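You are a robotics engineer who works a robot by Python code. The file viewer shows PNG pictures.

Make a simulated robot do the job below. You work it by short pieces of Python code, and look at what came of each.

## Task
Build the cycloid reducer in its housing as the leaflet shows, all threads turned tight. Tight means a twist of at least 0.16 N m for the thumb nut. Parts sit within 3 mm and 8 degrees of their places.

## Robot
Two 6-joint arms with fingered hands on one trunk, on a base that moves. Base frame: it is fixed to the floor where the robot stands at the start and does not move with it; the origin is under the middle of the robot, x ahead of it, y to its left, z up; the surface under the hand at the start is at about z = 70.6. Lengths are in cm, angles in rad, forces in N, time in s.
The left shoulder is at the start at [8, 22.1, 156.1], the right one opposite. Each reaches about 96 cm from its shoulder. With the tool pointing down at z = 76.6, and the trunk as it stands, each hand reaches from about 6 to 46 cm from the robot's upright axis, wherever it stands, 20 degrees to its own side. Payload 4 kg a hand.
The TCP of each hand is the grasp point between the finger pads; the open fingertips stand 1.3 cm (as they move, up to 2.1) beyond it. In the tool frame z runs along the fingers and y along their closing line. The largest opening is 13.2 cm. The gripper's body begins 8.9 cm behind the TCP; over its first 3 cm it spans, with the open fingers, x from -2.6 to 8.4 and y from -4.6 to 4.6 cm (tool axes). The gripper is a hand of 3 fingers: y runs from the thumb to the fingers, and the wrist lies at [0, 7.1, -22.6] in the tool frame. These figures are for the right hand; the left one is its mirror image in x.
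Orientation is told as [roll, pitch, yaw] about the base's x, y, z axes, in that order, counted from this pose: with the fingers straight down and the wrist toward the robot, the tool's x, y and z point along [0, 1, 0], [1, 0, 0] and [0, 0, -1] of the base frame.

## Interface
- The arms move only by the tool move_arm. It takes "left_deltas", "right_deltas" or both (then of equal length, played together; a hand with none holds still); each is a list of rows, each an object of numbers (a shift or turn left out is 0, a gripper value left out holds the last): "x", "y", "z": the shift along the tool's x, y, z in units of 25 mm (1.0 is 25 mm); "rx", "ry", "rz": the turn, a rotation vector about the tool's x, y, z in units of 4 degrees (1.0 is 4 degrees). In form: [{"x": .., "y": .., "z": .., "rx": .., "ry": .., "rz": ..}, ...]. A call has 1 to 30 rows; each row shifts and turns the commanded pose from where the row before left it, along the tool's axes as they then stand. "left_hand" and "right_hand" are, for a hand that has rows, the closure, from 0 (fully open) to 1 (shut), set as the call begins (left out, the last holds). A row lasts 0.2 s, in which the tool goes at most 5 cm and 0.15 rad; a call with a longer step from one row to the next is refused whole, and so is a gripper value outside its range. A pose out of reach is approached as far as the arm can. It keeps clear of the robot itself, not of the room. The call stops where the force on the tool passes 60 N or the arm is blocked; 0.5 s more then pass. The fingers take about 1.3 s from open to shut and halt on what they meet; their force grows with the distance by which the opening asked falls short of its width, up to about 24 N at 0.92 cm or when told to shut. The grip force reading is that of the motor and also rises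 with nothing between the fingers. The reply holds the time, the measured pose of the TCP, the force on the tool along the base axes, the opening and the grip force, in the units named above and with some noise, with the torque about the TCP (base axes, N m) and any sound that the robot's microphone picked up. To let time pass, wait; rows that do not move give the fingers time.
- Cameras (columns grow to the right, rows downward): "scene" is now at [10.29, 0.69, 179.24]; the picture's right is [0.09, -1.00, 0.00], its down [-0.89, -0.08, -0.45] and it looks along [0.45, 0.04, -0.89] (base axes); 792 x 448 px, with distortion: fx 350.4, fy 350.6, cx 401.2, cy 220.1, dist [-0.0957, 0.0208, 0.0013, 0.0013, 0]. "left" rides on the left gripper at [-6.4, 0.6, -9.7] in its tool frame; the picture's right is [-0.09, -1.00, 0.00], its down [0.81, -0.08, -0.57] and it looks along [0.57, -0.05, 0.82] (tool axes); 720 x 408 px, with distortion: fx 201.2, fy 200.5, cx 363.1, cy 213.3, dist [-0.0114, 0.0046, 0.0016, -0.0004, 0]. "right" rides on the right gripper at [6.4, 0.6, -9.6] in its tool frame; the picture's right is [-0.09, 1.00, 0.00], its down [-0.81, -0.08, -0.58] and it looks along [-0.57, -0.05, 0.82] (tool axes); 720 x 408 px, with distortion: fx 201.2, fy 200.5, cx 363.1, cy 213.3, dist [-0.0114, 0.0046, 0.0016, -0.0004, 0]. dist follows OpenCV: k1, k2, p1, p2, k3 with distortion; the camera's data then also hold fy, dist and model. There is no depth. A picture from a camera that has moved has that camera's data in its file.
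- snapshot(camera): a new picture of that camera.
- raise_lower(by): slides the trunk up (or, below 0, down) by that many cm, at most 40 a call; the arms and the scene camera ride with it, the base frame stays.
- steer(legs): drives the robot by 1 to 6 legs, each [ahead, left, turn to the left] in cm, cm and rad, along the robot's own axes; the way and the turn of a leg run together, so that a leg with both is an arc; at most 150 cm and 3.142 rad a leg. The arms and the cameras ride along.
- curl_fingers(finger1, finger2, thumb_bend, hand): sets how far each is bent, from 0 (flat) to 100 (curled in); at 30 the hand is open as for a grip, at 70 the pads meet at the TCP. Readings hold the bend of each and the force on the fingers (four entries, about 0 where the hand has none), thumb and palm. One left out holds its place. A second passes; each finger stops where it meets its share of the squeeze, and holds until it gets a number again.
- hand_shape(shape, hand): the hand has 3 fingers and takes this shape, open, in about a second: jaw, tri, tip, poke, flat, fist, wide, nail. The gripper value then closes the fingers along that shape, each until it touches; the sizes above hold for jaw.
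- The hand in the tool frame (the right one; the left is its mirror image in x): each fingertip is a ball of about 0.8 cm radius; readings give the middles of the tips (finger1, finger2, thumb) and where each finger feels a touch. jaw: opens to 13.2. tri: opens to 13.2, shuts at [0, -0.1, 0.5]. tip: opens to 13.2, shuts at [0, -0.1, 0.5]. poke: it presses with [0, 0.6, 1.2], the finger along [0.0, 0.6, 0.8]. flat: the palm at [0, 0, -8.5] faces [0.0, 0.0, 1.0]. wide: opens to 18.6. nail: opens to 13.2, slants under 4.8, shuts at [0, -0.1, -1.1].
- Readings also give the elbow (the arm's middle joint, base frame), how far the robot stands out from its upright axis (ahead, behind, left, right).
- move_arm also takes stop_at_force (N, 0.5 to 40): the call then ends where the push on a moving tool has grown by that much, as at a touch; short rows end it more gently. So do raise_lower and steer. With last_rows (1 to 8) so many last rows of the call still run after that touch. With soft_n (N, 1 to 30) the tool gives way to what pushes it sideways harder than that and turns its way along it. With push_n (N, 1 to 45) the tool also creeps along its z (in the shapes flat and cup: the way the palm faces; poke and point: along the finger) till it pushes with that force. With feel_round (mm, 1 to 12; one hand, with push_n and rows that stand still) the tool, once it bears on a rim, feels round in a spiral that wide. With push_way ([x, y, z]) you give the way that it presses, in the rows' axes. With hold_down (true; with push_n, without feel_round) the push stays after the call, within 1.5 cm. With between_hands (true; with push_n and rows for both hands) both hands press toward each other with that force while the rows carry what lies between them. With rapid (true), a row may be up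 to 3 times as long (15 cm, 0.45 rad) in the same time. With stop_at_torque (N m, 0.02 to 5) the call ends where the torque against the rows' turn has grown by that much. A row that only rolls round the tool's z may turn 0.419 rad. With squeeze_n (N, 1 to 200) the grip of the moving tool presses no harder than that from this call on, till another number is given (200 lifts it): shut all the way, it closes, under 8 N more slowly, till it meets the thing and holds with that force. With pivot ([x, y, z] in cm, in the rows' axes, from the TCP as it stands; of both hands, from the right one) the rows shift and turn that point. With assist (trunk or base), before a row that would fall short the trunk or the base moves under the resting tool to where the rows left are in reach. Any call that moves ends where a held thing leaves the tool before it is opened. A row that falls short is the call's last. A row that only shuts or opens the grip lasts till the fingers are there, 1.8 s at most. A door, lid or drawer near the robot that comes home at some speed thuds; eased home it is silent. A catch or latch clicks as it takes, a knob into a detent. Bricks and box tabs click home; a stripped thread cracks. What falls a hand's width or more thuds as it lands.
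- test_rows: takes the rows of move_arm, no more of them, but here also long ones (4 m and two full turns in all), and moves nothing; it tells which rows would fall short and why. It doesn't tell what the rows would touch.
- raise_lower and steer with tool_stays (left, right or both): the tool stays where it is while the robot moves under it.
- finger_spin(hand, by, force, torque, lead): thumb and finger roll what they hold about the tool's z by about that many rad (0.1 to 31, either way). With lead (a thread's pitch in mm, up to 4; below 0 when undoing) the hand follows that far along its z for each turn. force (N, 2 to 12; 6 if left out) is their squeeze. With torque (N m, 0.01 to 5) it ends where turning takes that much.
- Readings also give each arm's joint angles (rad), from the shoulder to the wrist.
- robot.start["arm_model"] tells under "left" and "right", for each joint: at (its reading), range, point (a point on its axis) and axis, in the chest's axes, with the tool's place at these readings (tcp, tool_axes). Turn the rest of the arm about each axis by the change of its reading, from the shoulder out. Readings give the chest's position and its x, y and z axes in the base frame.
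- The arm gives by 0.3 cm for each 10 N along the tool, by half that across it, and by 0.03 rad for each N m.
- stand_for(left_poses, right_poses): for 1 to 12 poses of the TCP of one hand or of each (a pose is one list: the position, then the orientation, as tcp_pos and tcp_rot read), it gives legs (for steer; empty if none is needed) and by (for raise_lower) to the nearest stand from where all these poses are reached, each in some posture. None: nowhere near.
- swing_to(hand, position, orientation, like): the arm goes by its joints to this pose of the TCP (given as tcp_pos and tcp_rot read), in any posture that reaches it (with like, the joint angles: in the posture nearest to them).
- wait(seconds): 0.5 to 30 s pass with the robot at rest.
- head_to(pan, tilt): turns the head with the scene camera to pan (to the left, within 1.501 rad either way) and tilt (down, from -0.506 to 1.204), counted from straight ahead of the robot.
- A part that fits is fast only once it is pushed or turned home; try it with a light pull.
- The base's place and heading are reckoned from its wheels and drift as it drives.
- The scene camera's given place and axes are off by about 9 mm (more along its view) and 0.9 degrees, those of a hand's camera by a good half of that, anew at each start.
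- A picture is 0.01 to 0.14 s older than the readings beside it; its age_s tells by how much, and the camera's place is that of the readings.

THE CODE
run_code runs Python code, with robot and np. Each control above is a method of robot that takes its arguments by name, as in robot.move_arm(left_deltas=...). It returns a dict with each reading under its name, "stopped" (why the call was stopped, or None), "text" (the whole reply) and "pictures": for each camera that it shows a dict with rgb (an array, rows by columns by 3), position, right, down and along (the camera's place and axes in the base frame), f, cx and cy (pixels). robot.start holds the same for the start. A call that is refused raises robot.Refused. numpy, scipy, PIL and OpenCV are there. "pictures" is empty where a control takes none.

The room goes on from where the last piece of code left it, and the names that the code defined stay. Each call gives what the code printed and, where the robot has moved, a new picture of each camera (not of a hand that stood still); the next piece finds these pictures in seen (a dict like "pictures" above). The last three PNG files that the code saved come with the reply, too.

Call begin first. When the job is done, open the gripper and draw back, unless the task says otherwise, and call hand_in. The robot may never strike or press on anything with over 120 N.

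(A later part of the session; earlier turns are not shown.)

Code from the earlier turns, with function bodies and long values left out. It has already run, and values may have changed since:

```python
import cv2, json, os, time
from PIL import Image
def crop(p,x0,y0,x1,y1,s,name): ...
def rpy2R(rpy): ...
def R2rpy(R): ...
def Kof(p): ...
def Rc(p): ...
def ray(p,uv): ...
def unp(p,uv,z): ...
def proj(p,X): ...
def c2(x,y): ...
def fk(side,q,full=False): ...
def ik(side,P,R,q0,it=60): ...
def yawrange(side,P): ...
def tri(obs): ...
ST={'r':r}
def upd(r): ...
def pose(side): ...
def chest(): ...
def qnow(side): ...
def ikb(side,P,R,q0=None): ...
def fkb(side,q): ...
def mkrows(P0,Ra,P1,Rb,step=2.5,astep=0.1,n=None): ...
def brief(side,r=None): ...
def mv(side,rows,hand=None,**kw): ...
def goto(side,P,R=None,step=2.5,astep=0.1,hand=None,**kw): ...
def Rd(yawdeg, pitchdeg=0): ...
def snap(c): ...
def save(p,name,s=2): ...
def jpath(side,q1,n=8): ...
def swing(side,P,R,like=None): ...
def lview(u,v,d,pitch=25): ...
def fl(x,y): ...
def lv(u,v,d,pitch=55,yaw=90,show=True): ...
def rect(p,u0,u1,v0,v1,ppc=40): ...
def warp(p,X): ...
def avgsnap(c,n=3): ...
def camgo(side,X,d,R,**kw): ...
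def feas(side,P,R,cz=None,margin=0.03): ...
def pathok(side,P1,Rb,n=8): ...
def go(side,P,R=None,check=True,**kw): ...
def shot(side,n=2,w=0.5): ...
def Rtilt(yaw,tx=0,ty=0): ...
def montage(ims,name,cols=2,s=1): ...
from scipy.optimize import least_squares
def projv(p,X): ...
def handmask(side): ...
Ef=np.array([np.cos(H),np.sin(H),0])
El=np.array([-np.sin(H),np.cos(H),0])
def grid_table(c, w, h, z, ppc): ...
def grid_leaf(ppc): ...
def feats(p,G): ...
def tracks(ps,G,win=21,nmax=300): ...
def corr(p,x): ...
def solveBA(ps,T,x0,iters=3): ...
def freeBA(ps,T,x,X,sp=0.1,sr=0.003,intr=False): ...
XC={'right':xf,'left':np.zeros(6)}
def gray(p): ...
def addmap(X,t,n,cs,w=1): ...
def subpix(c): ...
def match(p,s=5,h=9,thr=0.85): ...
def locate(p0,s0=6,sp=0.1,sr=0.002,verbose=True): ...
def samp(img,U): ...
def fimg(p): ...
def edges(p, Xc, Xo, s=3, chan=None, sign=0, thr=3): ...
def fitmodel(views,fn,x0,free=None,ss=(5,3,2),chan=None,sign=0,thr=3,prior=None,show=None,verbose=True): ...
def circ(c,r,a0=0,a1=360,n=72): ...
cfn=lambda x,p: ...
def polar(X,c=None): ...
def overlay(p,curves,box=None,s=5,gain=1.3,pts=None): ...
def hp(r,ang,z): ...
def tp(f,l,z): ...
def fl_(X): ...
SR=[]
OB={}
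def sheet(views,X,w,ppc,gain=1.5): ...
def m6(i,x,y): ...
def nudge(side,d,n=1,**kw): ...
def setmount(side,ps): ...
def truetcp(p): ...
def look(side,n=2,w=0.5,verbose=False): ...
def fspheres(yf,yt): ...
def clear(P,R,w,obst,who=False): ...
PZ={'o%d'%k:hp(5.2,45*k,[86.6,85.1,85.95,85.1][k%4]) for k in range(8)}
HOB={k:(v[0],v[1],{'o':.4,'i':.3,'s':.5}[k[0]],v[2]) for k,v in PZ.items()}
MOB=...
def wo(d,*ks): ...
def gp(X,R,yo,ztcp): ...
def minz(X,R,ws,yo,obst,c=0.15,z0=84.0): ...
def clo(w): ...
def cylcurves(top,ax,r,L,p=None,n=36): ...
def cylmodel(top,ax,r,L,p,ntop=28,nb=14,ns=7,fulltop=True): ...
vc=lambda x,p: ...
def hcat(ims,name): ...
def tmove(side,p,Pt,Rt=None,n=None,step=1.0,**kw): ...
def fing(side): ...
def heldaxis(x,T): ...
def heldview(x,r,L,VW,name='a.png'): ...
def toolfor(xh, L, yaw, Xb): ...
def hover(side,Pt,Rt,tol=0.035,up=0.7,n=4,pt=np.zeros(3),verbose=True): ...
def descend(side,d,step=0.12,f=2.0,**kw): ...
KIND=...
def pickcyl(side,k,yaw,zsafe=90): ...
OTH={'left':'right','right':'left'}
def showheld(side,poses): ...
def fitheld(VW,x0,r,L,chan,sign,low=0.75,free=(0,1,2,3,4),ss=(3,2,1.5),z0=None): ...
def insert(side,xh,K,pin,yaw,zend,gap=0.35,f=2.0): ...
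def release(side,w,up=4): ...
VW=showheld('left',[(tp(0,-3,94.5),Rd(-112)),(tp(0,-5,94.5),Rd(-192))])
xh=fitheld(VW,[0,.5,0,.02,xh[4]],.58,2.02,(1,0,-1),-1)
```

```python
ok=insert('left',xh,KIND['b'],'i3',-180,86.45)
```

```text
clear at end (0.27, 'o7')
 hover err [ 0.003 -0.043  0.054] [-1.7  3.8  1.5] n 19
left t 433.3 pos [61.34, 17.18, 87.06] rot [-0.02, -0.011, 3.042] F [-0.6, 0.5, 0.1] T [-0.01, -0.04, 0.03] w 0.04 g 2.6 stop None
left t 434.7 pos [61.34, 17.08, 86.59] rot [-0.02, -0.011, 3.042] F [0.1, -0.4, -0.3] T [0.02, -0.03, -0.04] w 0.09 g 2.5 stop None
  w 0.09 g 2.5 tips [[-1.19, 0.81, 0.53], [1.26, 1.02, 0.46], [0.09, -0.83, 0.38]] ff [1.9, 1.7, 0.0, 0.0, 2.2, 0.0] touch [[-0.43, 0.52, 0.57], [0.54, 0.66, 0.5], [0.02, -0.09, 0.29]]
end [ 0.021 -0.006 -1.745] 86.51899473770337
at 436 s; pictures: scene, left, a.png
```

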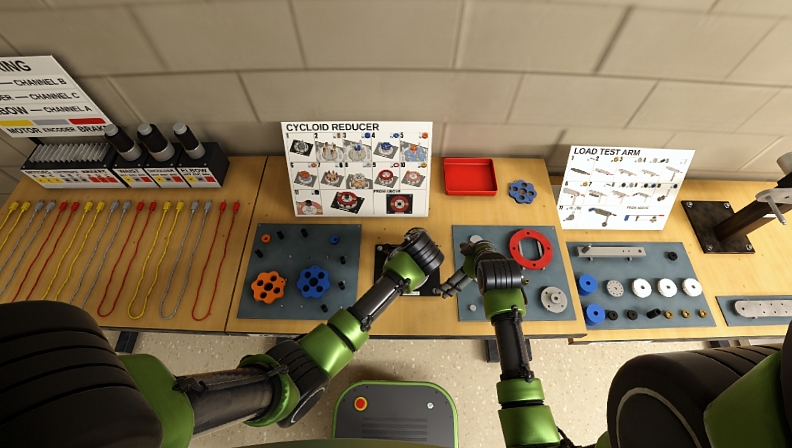

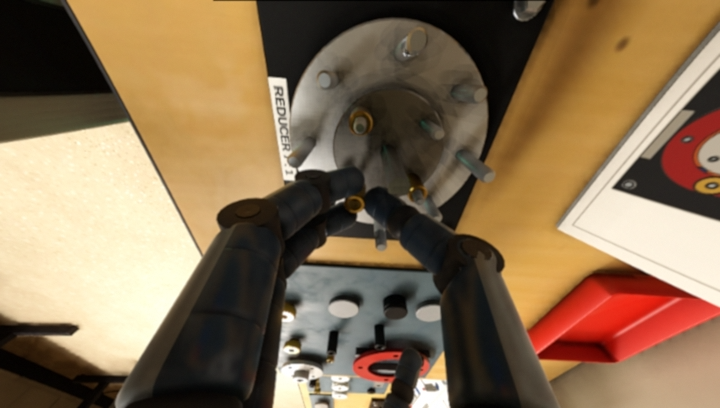

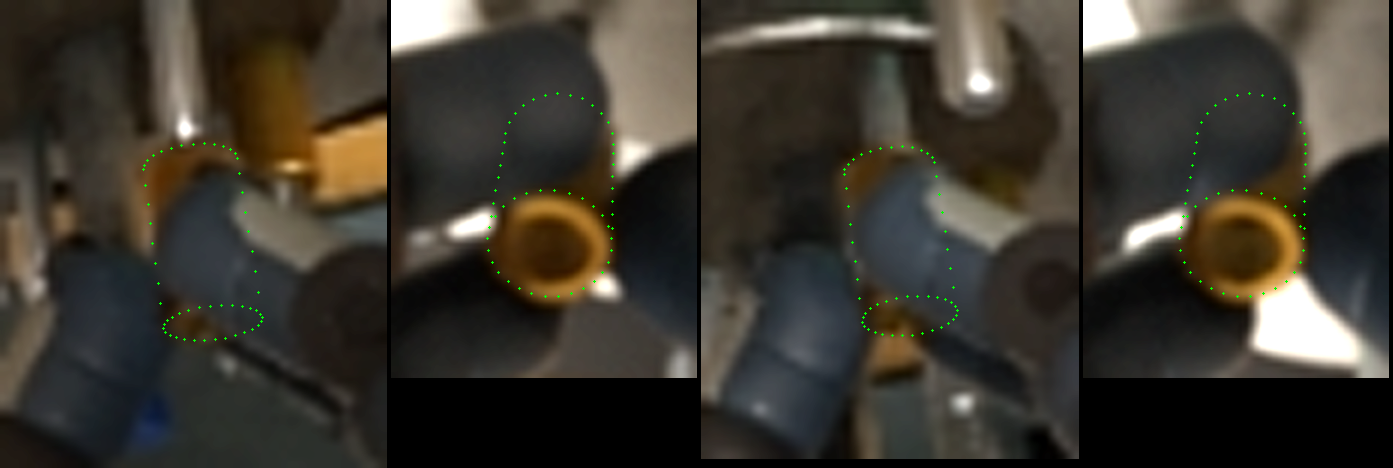

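```python
release('left',1.1)
OBS_L=(tp(-3,12.5,90),Rtilt(-155,0,25))
go('left',tp(-3,8,93),Rd(-165),hand=0.0);go('left',*OBS_L)
go('right',tp(-3,-20,92),Rd(140))
upd(robot.hand_shape(shape='tip',hand='right'))
for y in range(90,170,15): print(y,clear(gp(OB['bushR'],Rd(y),.43,82.8),Rd(y),2.2,wo(MOB,'bushR'),True),feas('right',gp(OB['bushR'],Rd(y),.43,82.8),Rd(y)))
```

```text
w 1.19 g 0.1 tips [[-1.18, 1.38, 0.45], [1.19, 1.41, 0.5], [-0.09, -1.49, 0.43]] ff [0.0, 0.1, 0.1, 0.0, 0.0, 0.1] touch None
left t 439.6 pos [61.16, 17.12, 90.43] rot [-0.02, -0.011, 3.042] F [0.7, 0.2, 1.3] T [0.01, 0.02, 0.01] w 1.19 g 0.0 stop None
90 (0.3, 'rolR2') [array([ 0.21 ,  0.036,  0.   ,  1.367, -0.71 , -1.309, -1.623])]
105 (-0.03, 'rolR2') [array([ 0.226, -0.009,  0.   ,  1.418, -0.677, -1.138, -1.851])]
120 (0.24, 'rolR2') [array([ 0.254, -0.047,  0.   ,  1.459, -0.59 , -0.97 , -2.119])]
135 (0.19, 'ring') [array([ 0.294, -0.075,  0.   ,  1.488, -0.427, -0.824, -2.454])]
150 (-0.15, 'ring') [array([ 0.343, -0.09 ,  0.   ,  1.504, -0.175, -0.732, -2.872])]
165 (-0.25, 'ring') [array([ 0.394, -0.091,  0.   ,  1.505,  0.127, -0.725,  2.944])]
at 445 s; pictures: scene, right, left
```

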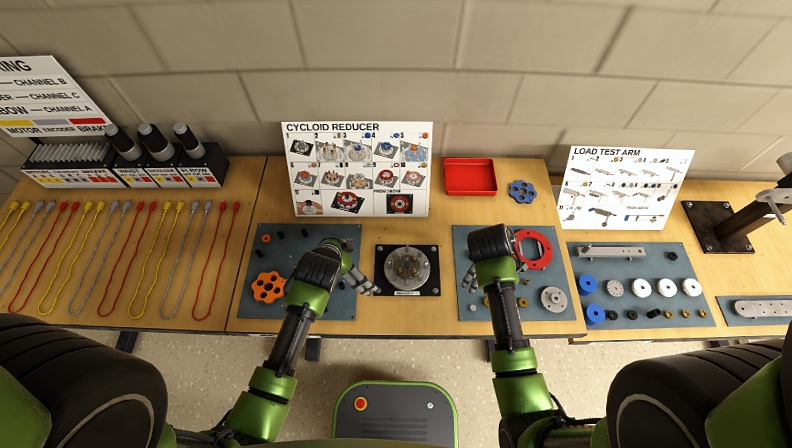

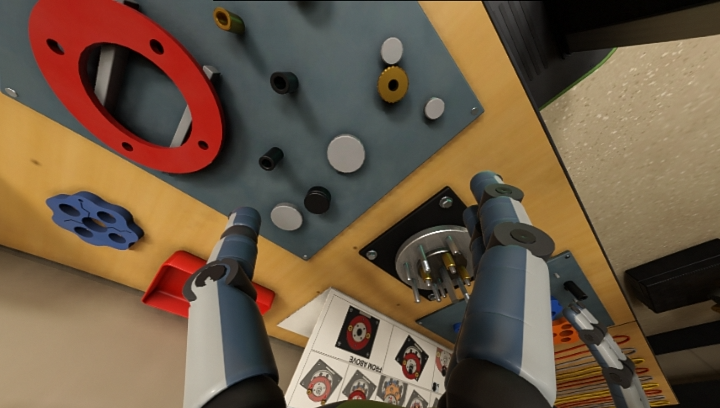

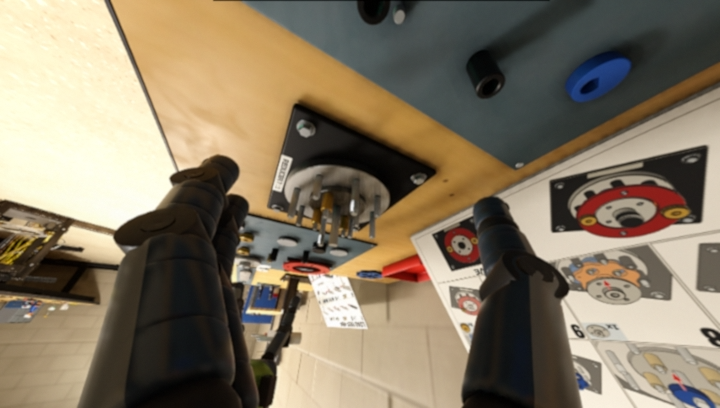

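```python
for i,l in enumerate((-33.95,-39.6)):
    X_=tp(-0.3,l,0);MOB['rail%d'%i]=(X_[0],X_[1],.6,82.5)
def bestyaw(side,k,ys,K=None):
    K=K or KIND[k[0]]
    L=[(clear(gp(OB[k],Rd(y),K['yo'],K['zg']),Rd(y),K['w'],wo(MOB,k)),y) for y in ys if feas(side,gp(OB[k],Rd(y),K['yo'],K['zg']),Rd(y)) and feas(side,gp(OB[k],Rd(y),K['yo'],90),Rd(y))]
    print(L);return max(L)[1]
y=bestyaw('right','bushR',range(60,145,6))
xh=pickcyl('right','bushR',y)
```

```text
[(0.07, 60), (-0.01, 66), (0.0, 72), (0.11, 78), (0.32, 84), (0.31, 90), (0.11, 96), (0.0, 102), (-0.01, 108), (0.08, 114), (0.24, 120), (0.47, 126), (0.29, 132), (0.11, 138), (-0.04, 144)]
clear (0.47, 'rolR2')
loc n 16 table 16 med 0.36 dpos [-0.148  0.936 -0.023] drot [-7.8 -3.9 -6.1] sd 0.072
fit [55.83, -14.633, 82.88, 0.57, 1.96] n 9 med 0.31
in tool [ 0.099  0.722 -0.014]
in tool [ 0.008  0.737 -0.101]
in tool [-0.119  0.703 -0.073]
  w 0.0 g 2.7 tips [[1.14, 0.54, 0.52], [-1.22, 0.94, 0.59], [0.05, -1.01, 0.34]] ff [0.8, 2.7, 0.0, 0.1, 2.9, 0.0] touch [[0.52, 0.46, 0.51], [-0.65, 0.75, 0.56], [0.0, -0.16, 0.44]]
  w 0.0 g 2.5 tips [[1.14, 0.54, 0.52], [-1.22, 0.94, 0.59], [0.05, -1.01, 0.34]] ff [0.7, 2.9, 0.1, 0.1, 2.9, 0.1] touch [[0.36, 0.46, 0.47], [-0.76, 0.66, 0.55], [0.01, -0.13, 0.39]]
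at 460 s; pictures: scene, right, a.png
```

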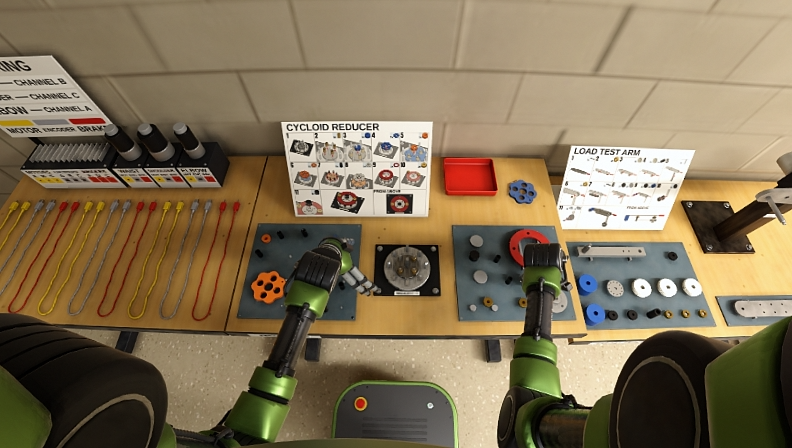

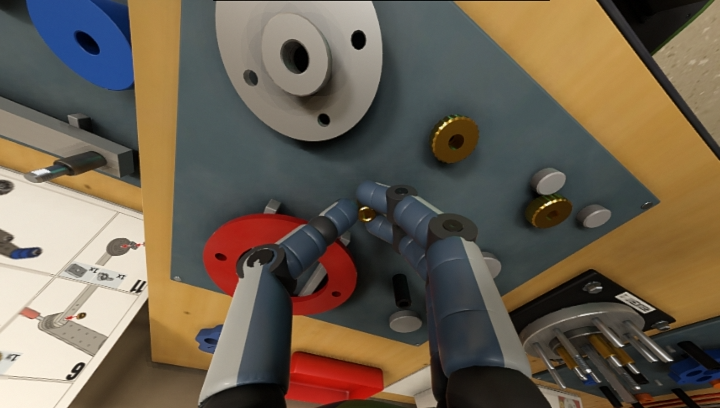

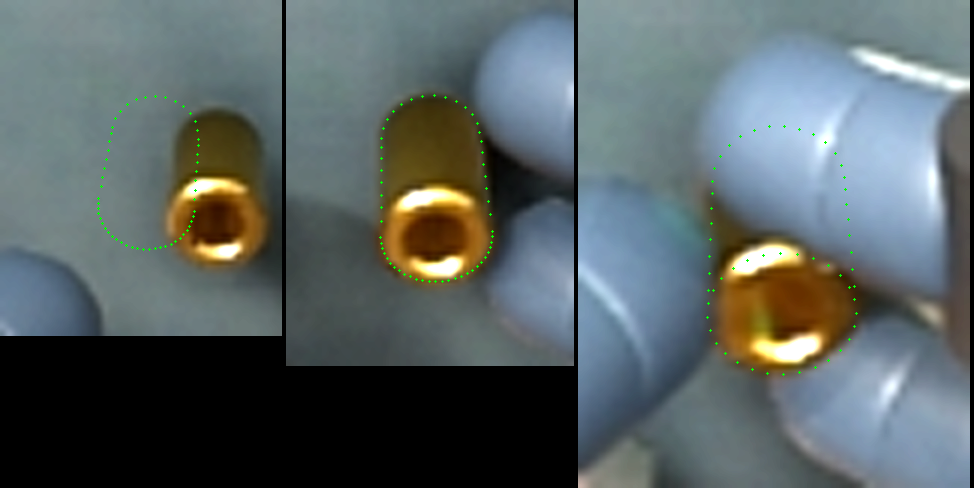

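```python
def locate(p0,s0=6,sp=0.1,sr=0.002,verbose=True):
    pn=corr(p0,XC[p0['side']]);x=np.zeros(6);p=pn;sg=np.r_[sp,sp,sp,sr,sr,sr]
    for s in (s0,3):
        Xs,uv=match(p,s)
        if len(Xs)<4: break
        def res(x,c):
            e=(projv(corr(pn,x),Xs)-uv)/0.3;n2=(e**2).sum(1)/c**2+1e-12
            return np.r_[(e*np.sqrt(np.log1p(n2)/n2)[:,None]).ravel(),x/sg]
        for c in (6,1.2): so=least_squares(res,x,args=(c,),x_scale=[.1,.1,.1,.003,.003,.003]);x=so.x
        p=corr(pn,x)
    p['dpos']=np.array(p['position'])-pn['position'];p['drot']=Rc(pn)@x[3:];p['nom']=pn;p['nm']=len(Xs)
    if len(Xs)>=4:
        e=np.linalg.norm(projv(p,Xs)-uv,axis=1);sd=np.sqrt(np.diag(np.linalg.inv(so.jac.T@so.jac)))[:3];p['obs']=(Xs,uv)
        if verbose: print('loc n',len(Xs),'table',int((Xs[:,2]<81.3).sum()),'med %.2f'%np.median(e),'dpos',p['dpos'],'drot',np.round(p['drot']*1000,1),'sd %.3f'%sd.max())
    elif verbose: print('loc FAILED')
    return p
go('right',pose('right')[0]+[0,0,8],step=1.2);fing('right')
VW=showheld('right',[(tp(0,2.5,95),Rd(112)),(tp(0,4.5,95),Rd(190))]);fing('right')
xh=fitheld(VW,[0,.45,0,.0,xh[4]],.58,2.02,(1,0,-1),-1)
heldview(xh,.58,2.02,VW)
```

```text
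w 0.0 g 2.5 tips [[1.14, 0.54, 0.52], [-1.22, 0.94, 0.59], [0.05, -1.01, 0.34]] ff [0.7, 2.7, 0.0, 0.0, 3.0, 0.0] touch [[0.44, 0.46, 0.53], [-0.69, 0.59, 0.62], [-0.14, -0.18, 0.48]]
STOPPED stopped in row 4 (right hand): the held thing left the tool; the commanded pose is now the measured one
  w 0.0 g 3.2 tips [[1.21, 0.38, 0.51], [-1.15, 0.49, 0.39], [0.04, -0.63, 0.33]] ff [0.1, 0.1, 0.0, 0.1, 0.0, 0.0] touch None
fit [-0.144, -0.015, -0.024, -0.139, -0.237] n 24 med 0.25
at 473 s; pictures: scene, right, a.png
```

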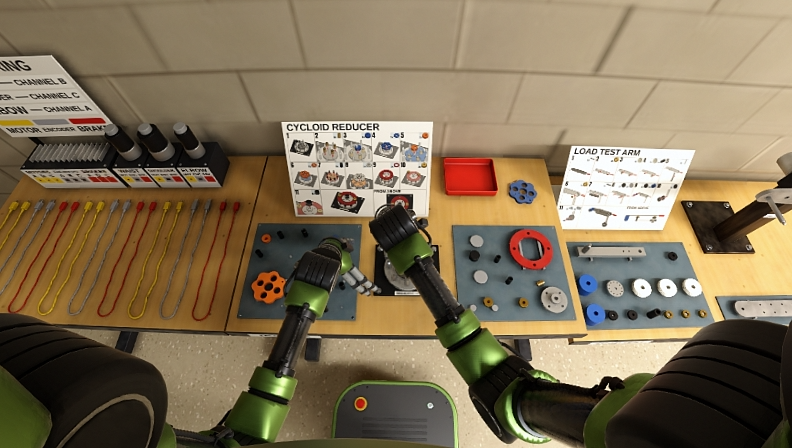

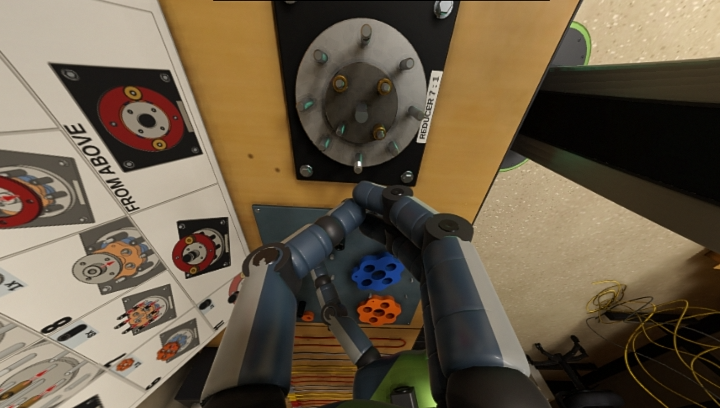

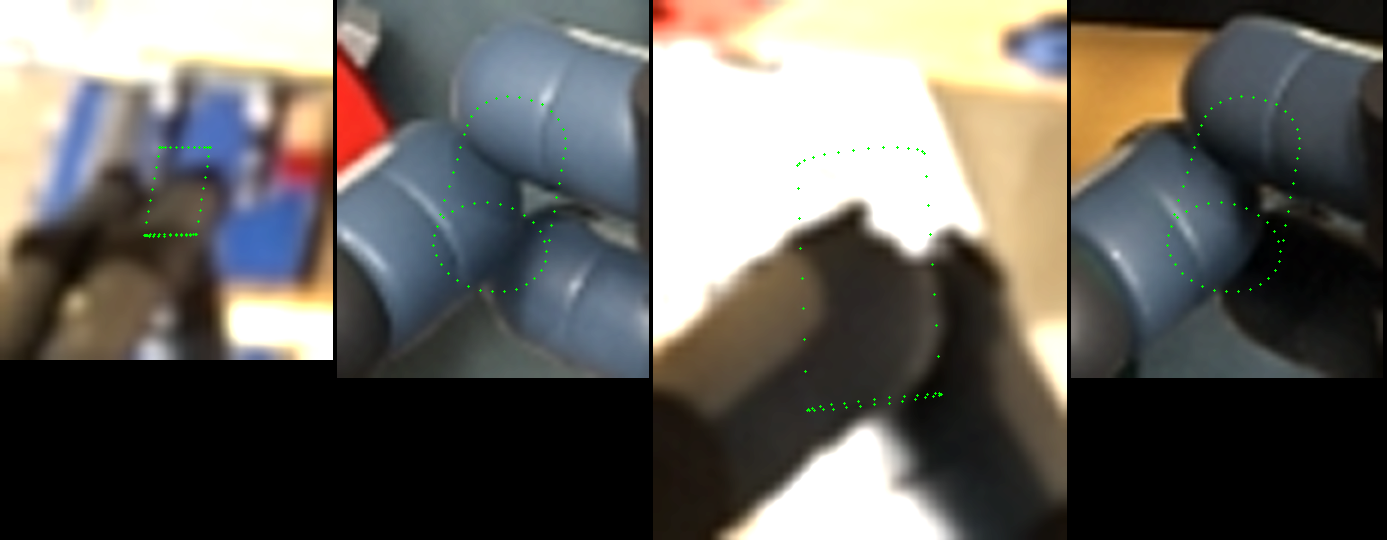

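```python
save(VW[1][0],'b.png',1.5)
go('right',tp(-4,-30,95),Rtilt(120,0,15),hand=0.0)
p=look('right',verbose=True);save(p,'a.png')
```

```text
loc n 16 table 16 med 0.52 dpos [0.001 0.135 0.03 ] drot [ 1.2 -0.6  1.6] sd 0.068
at 477 s; pictures: scene, right, b.png, a.png
```

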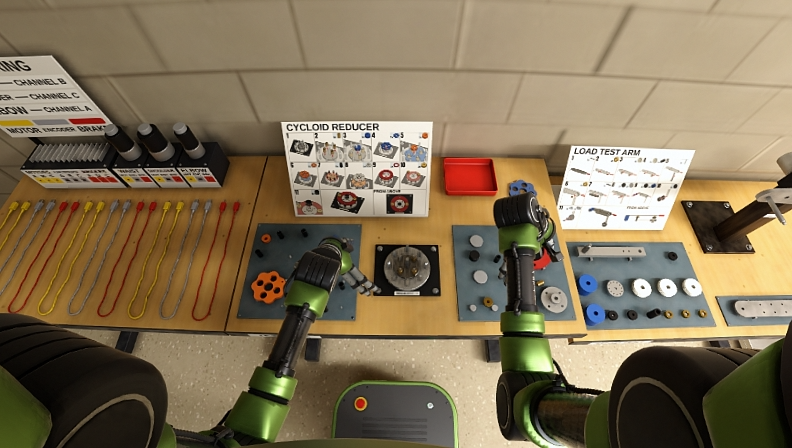

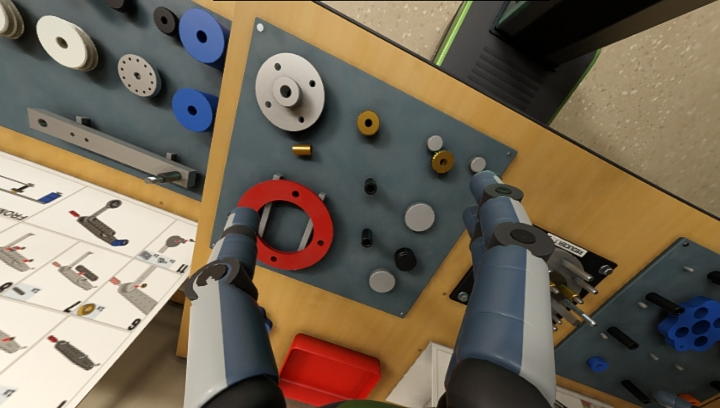

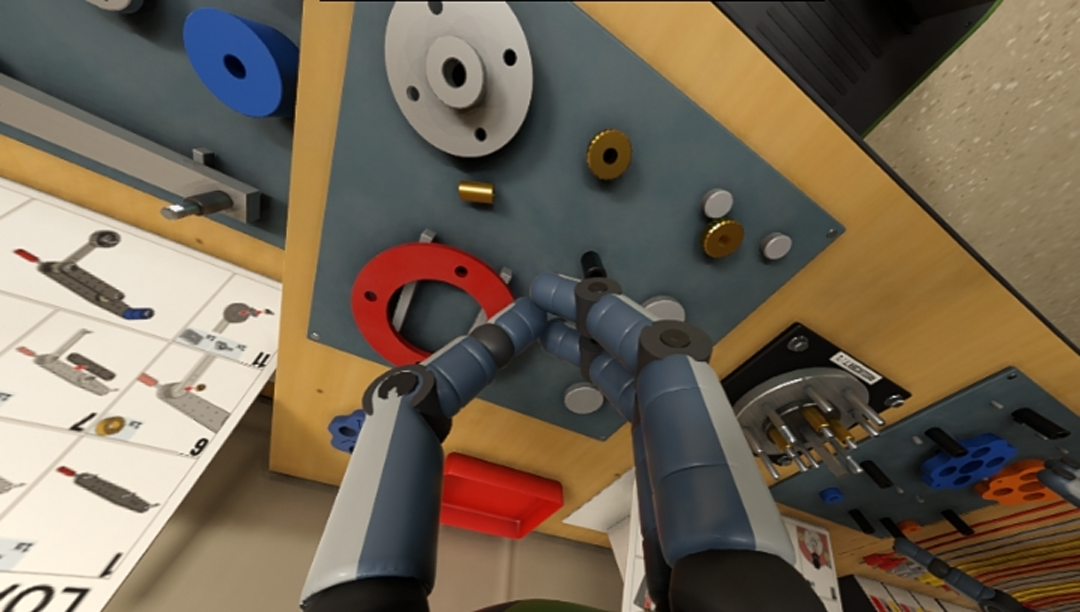

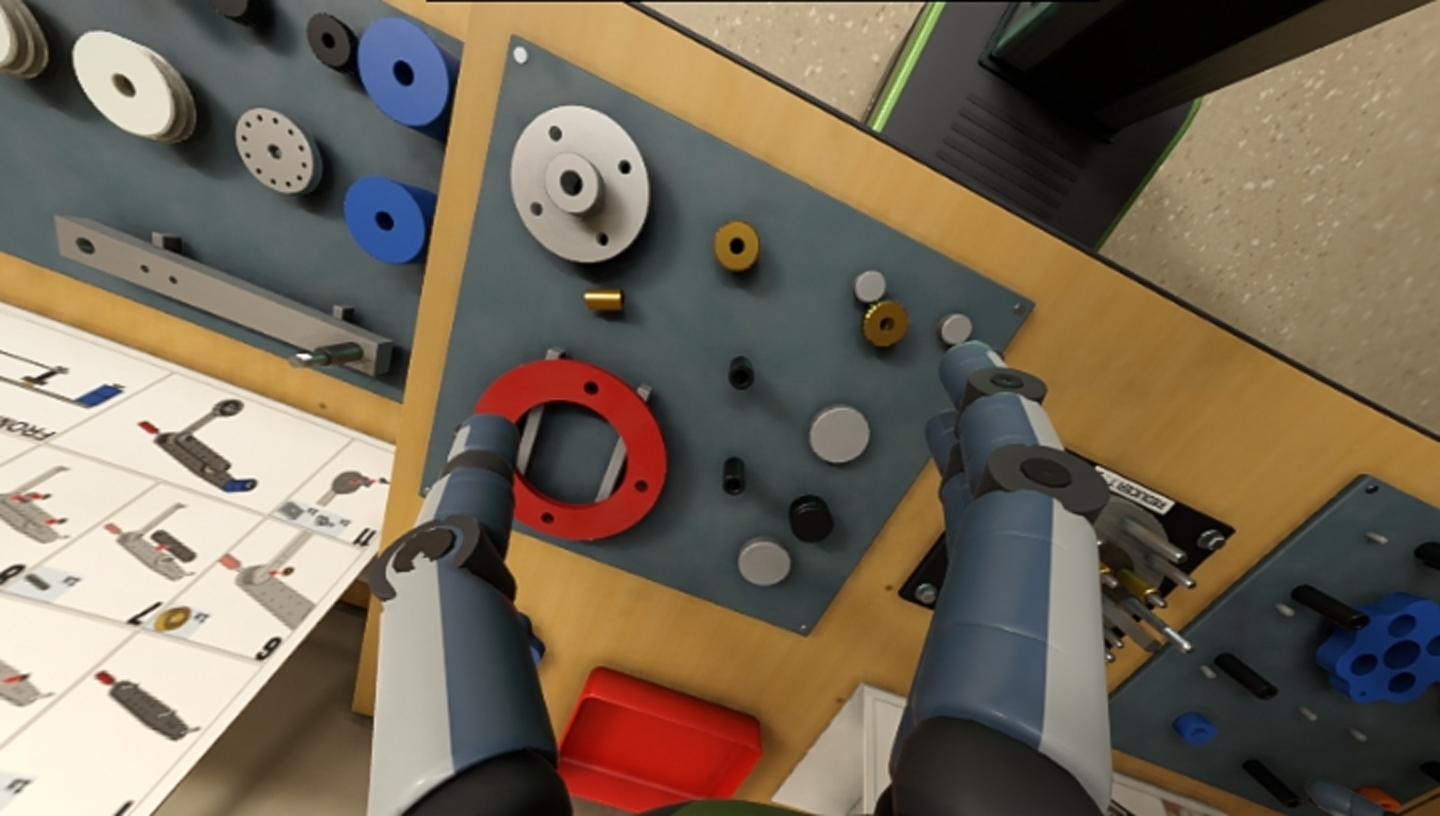

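```python
pA=p
Xb=unp(pA,(301.5,150),81.38);print(fl_(Xb))
go('right',tp(-1.5,-38,90),Rd(115));pB=look('right',verbose=True)
go('right',tp(-2,-36,90),Rtilt(95,0,15));pC=look('right',verbose=True)
def lying(x,p):
    ax=-El*np.cos(np.radians(x[2]))+Ef*np.sin(np.radians(x[2]));c=np.array([x[0],x[1],x[3]])
    if (p['position']-c)@ax<0: ax=-ax
    return cylmodel(c+ax*x[4]/2,ax,.585,x[4],p,ntop=14,nb=10,ns=10,fulltop=False)
for q in (pA,pB,pC):
    xl=fitmodel([q],lying,[Xb[0],Xb[1],30,81.38,2.0],free=[0,1,2,4],ss=(5,3,2,1.5),chan=(1,0,-1),sign=-1);print(fl_(xl))
ims=[warp(q,grid_table(Xb,16,16,81.4,30)) for q in (pA,pB,pC)]
hcat(ims,'a.png')
for q in (pA,pB,pC):
    hb=fitmodel([q],cfn,np.r_[OB['hub'][:2],82.0,3.7],free=[0,1,3],ss=(8,4,2),thr=8);print(fl_(hb))
hb=fitmodel([pA,pB,pC]+SR[3:6],cfn,np.r_[OB['hub'][:2],82.0,3.7],ss=(8,4,2),thr=8);print(fl_(hb))
```

```text
[ -3.596 -38.05 ]
loc n 42 table 16 med 0.14 dpos [0.028 0.15  0.003] drot [-1.4 -0.1  0.2] sd 0.058
loc n 14 table 2 med 0.09 dpos [-0.043  0.086  0.018] drot [ 0.8 -0.1  1. ] sd 0.074
fit [55.383, -18.618, 23.278, 81.38, 1.804] n 44 med 0.22
[ -3.647 -38.075]
fit [55.366, -18.791, 24.026, 81.38, 1.72] n 33 med 0.23
[ -3.647 -38.249]
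fit [55.4, -18.705, 22.93, 81.38, 1.972] n 44 med 0.15
[ -3.621 -38.16 ]
fit [50.046, -21.028, 82.0, 3.734] n 72 med 0.05
[ -8.723 -40.995]
fit [49.973, -21.042, 82.0, 3.769] n 56 med 0.06
[ -8.794 -41.016]
fit [50.05, -21.163, 82.0, 3.752] n 72 med 0.05
[ -8.706 -41.129]
fit [50.013, -21.028, 82.228, 3.708] n 409 med 0.47
[ -8.756 -40.998]
at 481 s; pictures: scene, right, a.png
```

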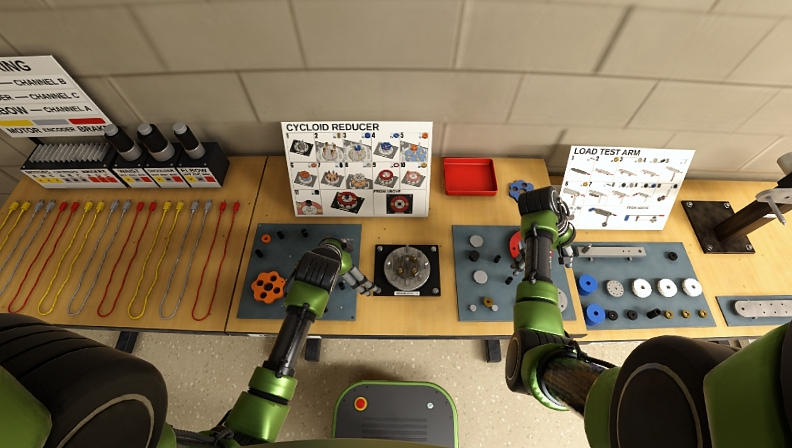

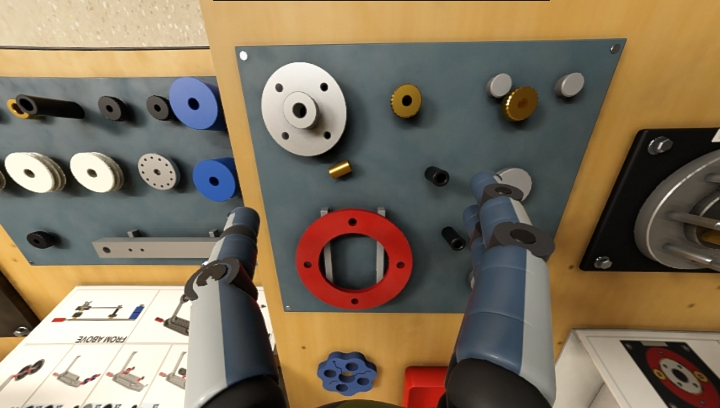

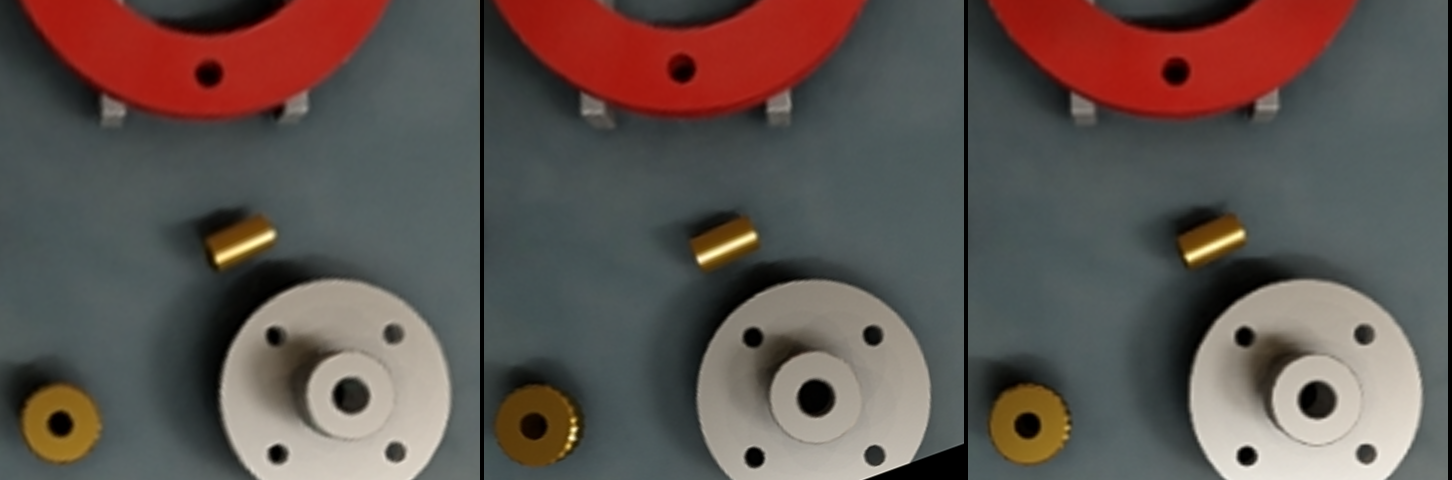

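```python
OB['hub']=hb[:3].copy();MOB['hub']=(hb[0],hb[1],3.72,82.25);MOB['hub2']=(hb[0],hb[1],1.4,83.4)
rg_=fitmodel([pA,pB,pC]+SR[2:5],cfn,np.r_[OB['ring'],6.35],ss=(6,4,2),chan=(1,-1,0),sign=-1,thr=8);print(fl_(rg_));OB['ring']=rg_[:3].copy();MOB['ring']=(rg_[0],rg_[1],6.4,rg_[2])
def hdir(a): a=np.radians(a);return -El*np.cos(a)+Ef*np.sin(a)
Xb=tp(-3.63,-38.15,81.38)
for s in np.arange(0,7.1,0.5):
    X_=Xb-hdir(23.5)*s
    print(s,fl_(X_),[clear(np.r_[X_[:2],82.1],Rd(y),1.9,MOB,True) for y in (203.5,23.5)])
for b in ((66,66,66),(68,68,68),(69,69,69),(69.5,69.5,69.5),(70,70,70)):
    upd(robot.curl_fingers(finger1=60,finger2=60,thumb_bend=60,hand='right'))
    r=upd(robot.curl_fingers(finger1=b[0],finger2=b[1],thumb_bend=b[2],hand='right'));upd(robot.wait(seconds=0.5));print(b,r['right_bend'],r['right_shape']);fing('right')
```

```text
fit [65.733, -18.313, 82.521, 6.538] n 402 med 0.29
[  6.623 -36.758]
0.0 [ -3.63 -38.15] [(-0.84, 'hub'), (-0.85, 'hub')]
0.5 [ -3.829 -37.691] [(-0.84, 'hub'), (-0.74, 'hub')]
1.0 [ -4.029 -37.233] [(-0.84, 'hub'), (-0.58, 'hub')]
1.5 [ -4.228 -36.774] [(-0.83, 'hub'), (-0.36, 'hub')]
2.0 [ -4.427 -36.316] [(-0.83, 'hub'), (-0.15, 'hub')]
2.5 [ -4.627 -35.857] [(-0.82, 'hub'), (0.1, 'hub')]
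3.0 [ -4.826 -35.399] [(-0.58, 'hub'), (0.05, 'rail0')]
3.5 [ -5.026 -34.94 ] [(-0.41, 'hub'), (-0.09, 'rail0')]
4.0 [ -5.225 -34.482] [(-0.13, 'hub'), (-0.08, 'rail0')]
4.5 [ -5.424 -34.023] [(0.13, 'nut2'), (0.08, 'rail0')]
5.0 [ -5.624 -33.565] [(-0.35, 'nut2'), (0.36, 'rail0')]
5.5 [ -5.823 -33.106] [(-0.74, 'nut2'), (0.05, 'rolR2')]
6.0 [ -6.022 -32.648] [(-0.88, 'nut2'), (-0.45, 'rolR2')]
6.5 [ -6.222 -32.189] [(-0.88, 'nut2'), (-0.93, 'rolR2')]
7.0 [ -6.421 -31.731] [(-0.88, 'nut2'), (-0.95, 'rolR2')]
(66, 66, 66) [41.0, 41.0, 33.0] fingers
  w 7.7 g 0.1 tips [[1.16, 5.04, 1.21], [-1.18, 4.92, 1.05], [-0.06, -4.17, 1.01]] ff [0.1, 0.0, 0.0, 0.1, 0.0, 0.0] touch None
(68, 68, 68) [55.0, 55.0, 66.0] fingers
  w 3.27 g 0.0 tips [[1.21, 2.56, 0.98], [-1.14, 2.57, 0.99], [-0.03, -2.04, 0.85]] ff [0.1, 0.1, 0.0, 0.1, 0.0, 0.0] touch None
(69, 69, 69) [64.0, 64.0, 69.0] fingers
  w 1.29 g 0.0 tips [[1.21, 1.51, 0.7], [-1.18, 1.53, 0.62], [-0.01, -1.07, 0.39]] ff [0.1, 0.0, 0.1, 0.0, 0.0, 0.1] touch None
(69.5, 69.5, 69.5) [68.0, 68.0, 69.0] fingers
  w 0.89 g 0.1 tips [[1.21, 1.04, 0.54], [-1.19, 0.97, 0.46], [0.0, -1.14, 0.36]] ff [0.1, 0.1, 0.0, 0.1, 0.0, 0.0] touch None
(70, 70, 70) [69.0, 69.0, 70.0] fingers
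  w 0.61 g 0.0 tips [[1.15, 0.85, 0.55], [-1.2, 0.87, 0.47], [0.0, -0.92, 0.4]] ff [0.0, 0.0, 0.1, 0.0, 0.1, 0.0] touch None
at 497 s; pictures: scene, right
```

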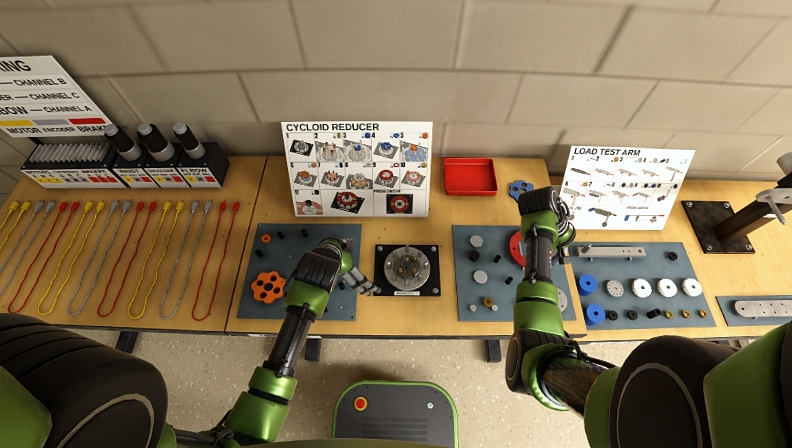

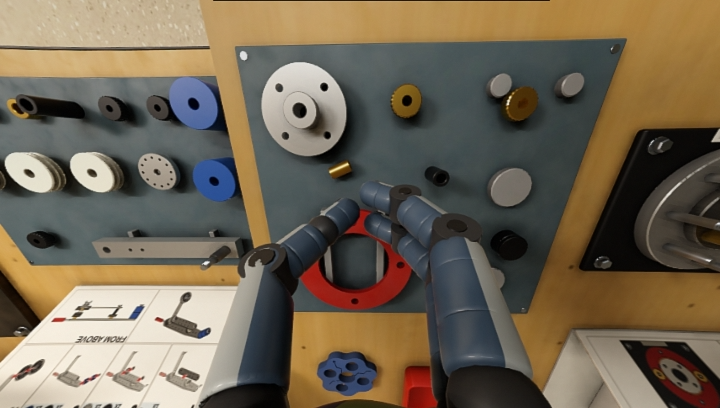

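```python
upd(robot.wait(seconds=2));fing('right');print(ST['r']['right_bend'])
for i,l in enumerate((-33.85,-39.85)):
    X_=tp(0.7,l,0);MOB['rail%d'%i]=(X_[0],X_[1],.5,81.8)
for s in np.arange(0,5.6,0.5):
    X_=Xb-hdir(23.5)*s
    print(s,[[clear(np.r_[(X_+hdir(113.5)*t)[:2],82.15],Rd(y),1.8,MOB,True) for t in (0,0.5,1.0)] for y in (203.5,23.5)])
for y in (23.5,203.5,250,270): print(y,feas('right',np.r_[Xb[:2],82],Rd(y)),feas('right',np.r_[Xb[:2],90],Rd(y)))
```

```text
w 0.59 g 0.0 tips [[1.15, 0.85, 0.55], [-1.2, 0.8, 0.47], [0.0, -0.92, 0.4]] ff [0.0, 0.1, 0.1, 0.1, 0.0, 0.1] touch None
[70.0, 70.0, 70.0]
0.0 [[(-0.79, 'hub'), (-0.72, 'hub'), (-0.42, 'hub')], [(-0.8, 'hub'), (-0.58, 'ring'), (-0.73, 'ring')]]
0.5 [[(-0.84, 'hub'), (-0.75, 'hub'), (-0.44, 'hub')], [(-0.69, 'hub'), (-0.46, 'ring'), (-0.73, 'ring')]]
1.0 [[(-0.83, 'hub'), (-0.74, 'hub'), (-0.44, 'hub')], [(-0.53, 'hub'), (-0.39, 'ring'), (-0.69, 'ring')]]
1.5 [[(-0.77, 'hub'), (-0.68, 'hub'), (-0.4, 'hub')], [(-0.31, 'hub'), (-0.28, 'ring'), (-0.52, 'ring')]]
2.0 [[(-0.77, 'hub'), (-0.55, 'hub'), (-0.33, 'hub')], [(-0.09, 'hub'), (-0.11, 'ring'), (-0.37, 'ring')]]
2.5 [[(-0.76, 'hub'), (-0.45, 'hub'), (-0.19, 'hub')], [(0.16, 'hub'), (0.11, 'ring'), (-0.21, 'ring')]]
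3.0 [[(-0.53, 'hub'), (-0.32, 'hub'), (-0.03, 'hub')], [(0.46, 'hub'), (0.37, 'ring'), (0.03, 'ring')]]
3.5 [[(-0.35, 'hub'), (-0.08, 'hub'), (0.15, 'hub')], [(0.81, 'hub'), (0.67, 'ring'), (0.32, 'ring')]]
4.0 [[(-0.08, 'hub'), (0.15, 'hub'), (0.4, 'hub')], [(1.18, 'hub'), (0.91, 'rail0'), (0.6, 'rail0')]]
4.5 [[(0.14, 'nut2'), (0.24, 'nut2'), (0.34, 'nut2')], [(1.05, 'rolR2'), (1.07, 'rolR2'), (0.77, 'rail0')]]
5.0 [[(-0.33, 'nut2'), (-0.22, 'nut2'), (-0.04, 'nut2')], [(0.55, 'rolR2'), (0.57, 'rolR2'), (0.63, 'rolR2')]]
5.5 [[(-0.72, 'nut2'), (-0.59, 'nut2'), (-0.36, 'nut2')], [(0.05, 'rolR2'), (0.08, 'rolR2'), (0.13, 'rolR2')]]
23.5 [array([ 0.348,  0.304,  0.   ,  0.99 , -0.473, -1.813, -0.749])] []
203.5 [array([ 0.608,  0.029,  0.   ,  1.35 ,  0.671, -1.073,  1.886])] [array([ 0.608, -0.011,  0.   ,  1.631,  0.609, -1.268,  2.043])]
250 [array([ 0.627,  0.191,  0.   ,  1.149,  0.665, -1.567,  1.212])] [array([ 0.627,  0.14 ,  0.   ,  1.454,  0.681, -1.766,  1.371])]
270 [array([ 0.603,  0.262,  0.   ,  1.051,  0.565, -1.729,  0.938])] [array([ 0.603,  0.203,  0.   ,  1.372,  0.605, -1.948,  1.088])]
at 499 s; pictures: scene
```

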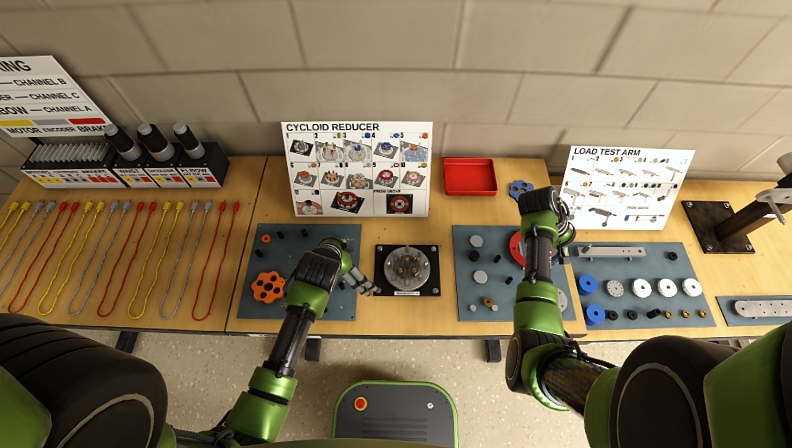

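```python
upd(robot.hand_shape(shape='tip',hand='right'));mv('right',[{}],hand=0.5,squeeze_n=200);upd(robot.wait(seconds=1));fing('right')
Rp=Rtilt(113.5,-28,0);th=np.array([0,-4.2,.4])
def thumbat(s,z,Xb=Xb): X_=Xb-hdir(23.5)*s;X_[2]=z;return X_-Rp@th
print([clear(thumbat(s,81.8),Rp,6.6,MOB,True) for s in (-2.4,-1,0,1,2.2)],pathok('right',thumbat(-2.4,86),Rp))
go('right',thumbat(-2.4,87),Rp)
go('right',thumbat(-2.4,83.5),Rp,step=1)
p=look('right',verbose=True)
xl=fitmodel([p],lying,[Xb[0],Xb[1],23.5,81.38,1.95],free=[0,1,2],ss=(5,3,2,1.5),chan=(1,0,-1),sign=-1);print(fl_(xl))
Image.fromarray(overlay(p,[lying(xl,p)[0],(p['true'][0]+p['true'][1]@th)[None]],s=6)).save('a.png')
```

```text
w 6.53 g 0.0 tips [[1.24, 4.02, 0.54], [-1.19, 4.11, 0.53], [-0.09, -4.18, 0.39]] ff [0.0, 0.0, 0.0, 0.0, 0.0, 0.0] touch None
[(1.54, 'hub'), (1.28, 'hub'), (1.23, 'hub'), (1.24, 'hub'), (1.37, 'hub')] (True, array([ 0.511,  0.175,  0.   ,  1.379, -0.129, -1.388, -2.479]))
loc n 26 table 13 med 0.23 dpos [-0.011  0.19   0.081] drot [-0.3  1.5  1.4] sd 0.066
fit [55.361, -18.66, 23.147, 81.38, 1.95] n 43 med 0.15
[ -3.665 -38.119]
at 508 s; pictures: scene, right, a.png
```

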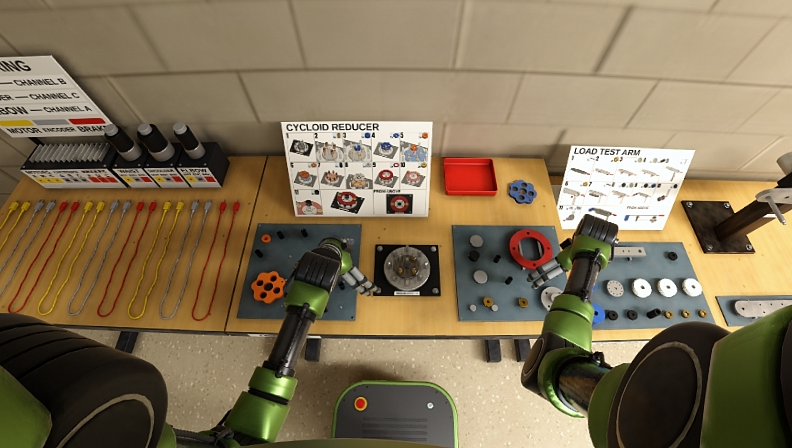

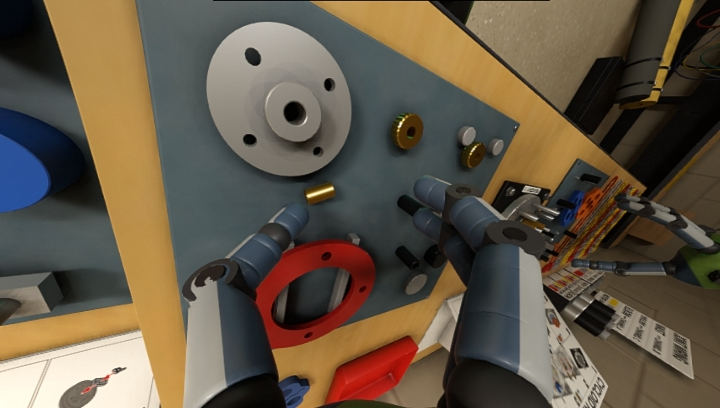

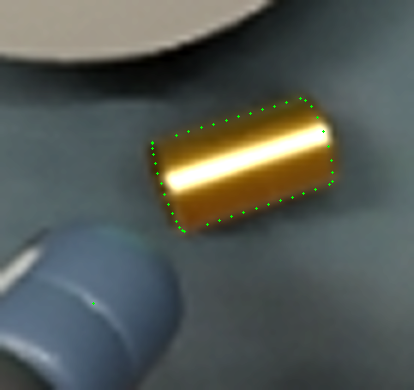

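```python
Xb=np.r_[xl[:2],81.38]
r=tmove('right',p,thumbat(-2.4,81.8,Xb),Rp,step=0.3,stop_at_force=2);brief('right');fing('right')
r=nudge('right',-hdir(23.5)*2.5,n=12,stop_at_force=2.5);brief('right')
p=look('right',verbose=True)
X_=Xb-hdir(23.5)*2
xl=fitmodel([p],lying,[X_[0],X_[1],23.5,81.38,1.95],free=[0,1,2],ss=(7,5,3,2,1.5),chan=(1,0,-1),sign=-1);print(fl_(xl))
Image.fromarray(overlay(p,[lying(xl,p)[0],(p['true'][0]+p['true'][1]@th)[None]],s=6)).save('a.png')
```

```text
right t 509.3 pos [54.96, -17.6, 84.22] rot [-0.002, -0.491, 1.886] F [-0.2, 0.1, -0.4] T [0.02, -0.04, -0.02] w 6.54 g 0.1 stop None
  w 6.54 g 0.1 tips [[1.24, 4.02, 0.54], [-1.19, 4.11, 0.53], [-0.09, -4.18, 0.39]] ff [0.0, 0.0, 0.0, 0.0, 0.0, 0.0] touch None
right t 512.2 pos [54.26, -15.33, 84.12] rot [-0.004, -0.489, 1.886] F [0.6, 0.0, 0.5] T [0.03, 0.02, -0.04] w 6.54 g 0.1 stop None
loc n 25 table 14 med 0.18 dpos [0.05  0.205 0.081] drot [-0.5  2.3  0.7] sd 0.068
fit [54.874, -16.559, 22.216, 81.38, 1.95] n 44 med 0.20
[ -4.355 -36.075]
at 513 s; pictures: scene, right, a.png
```

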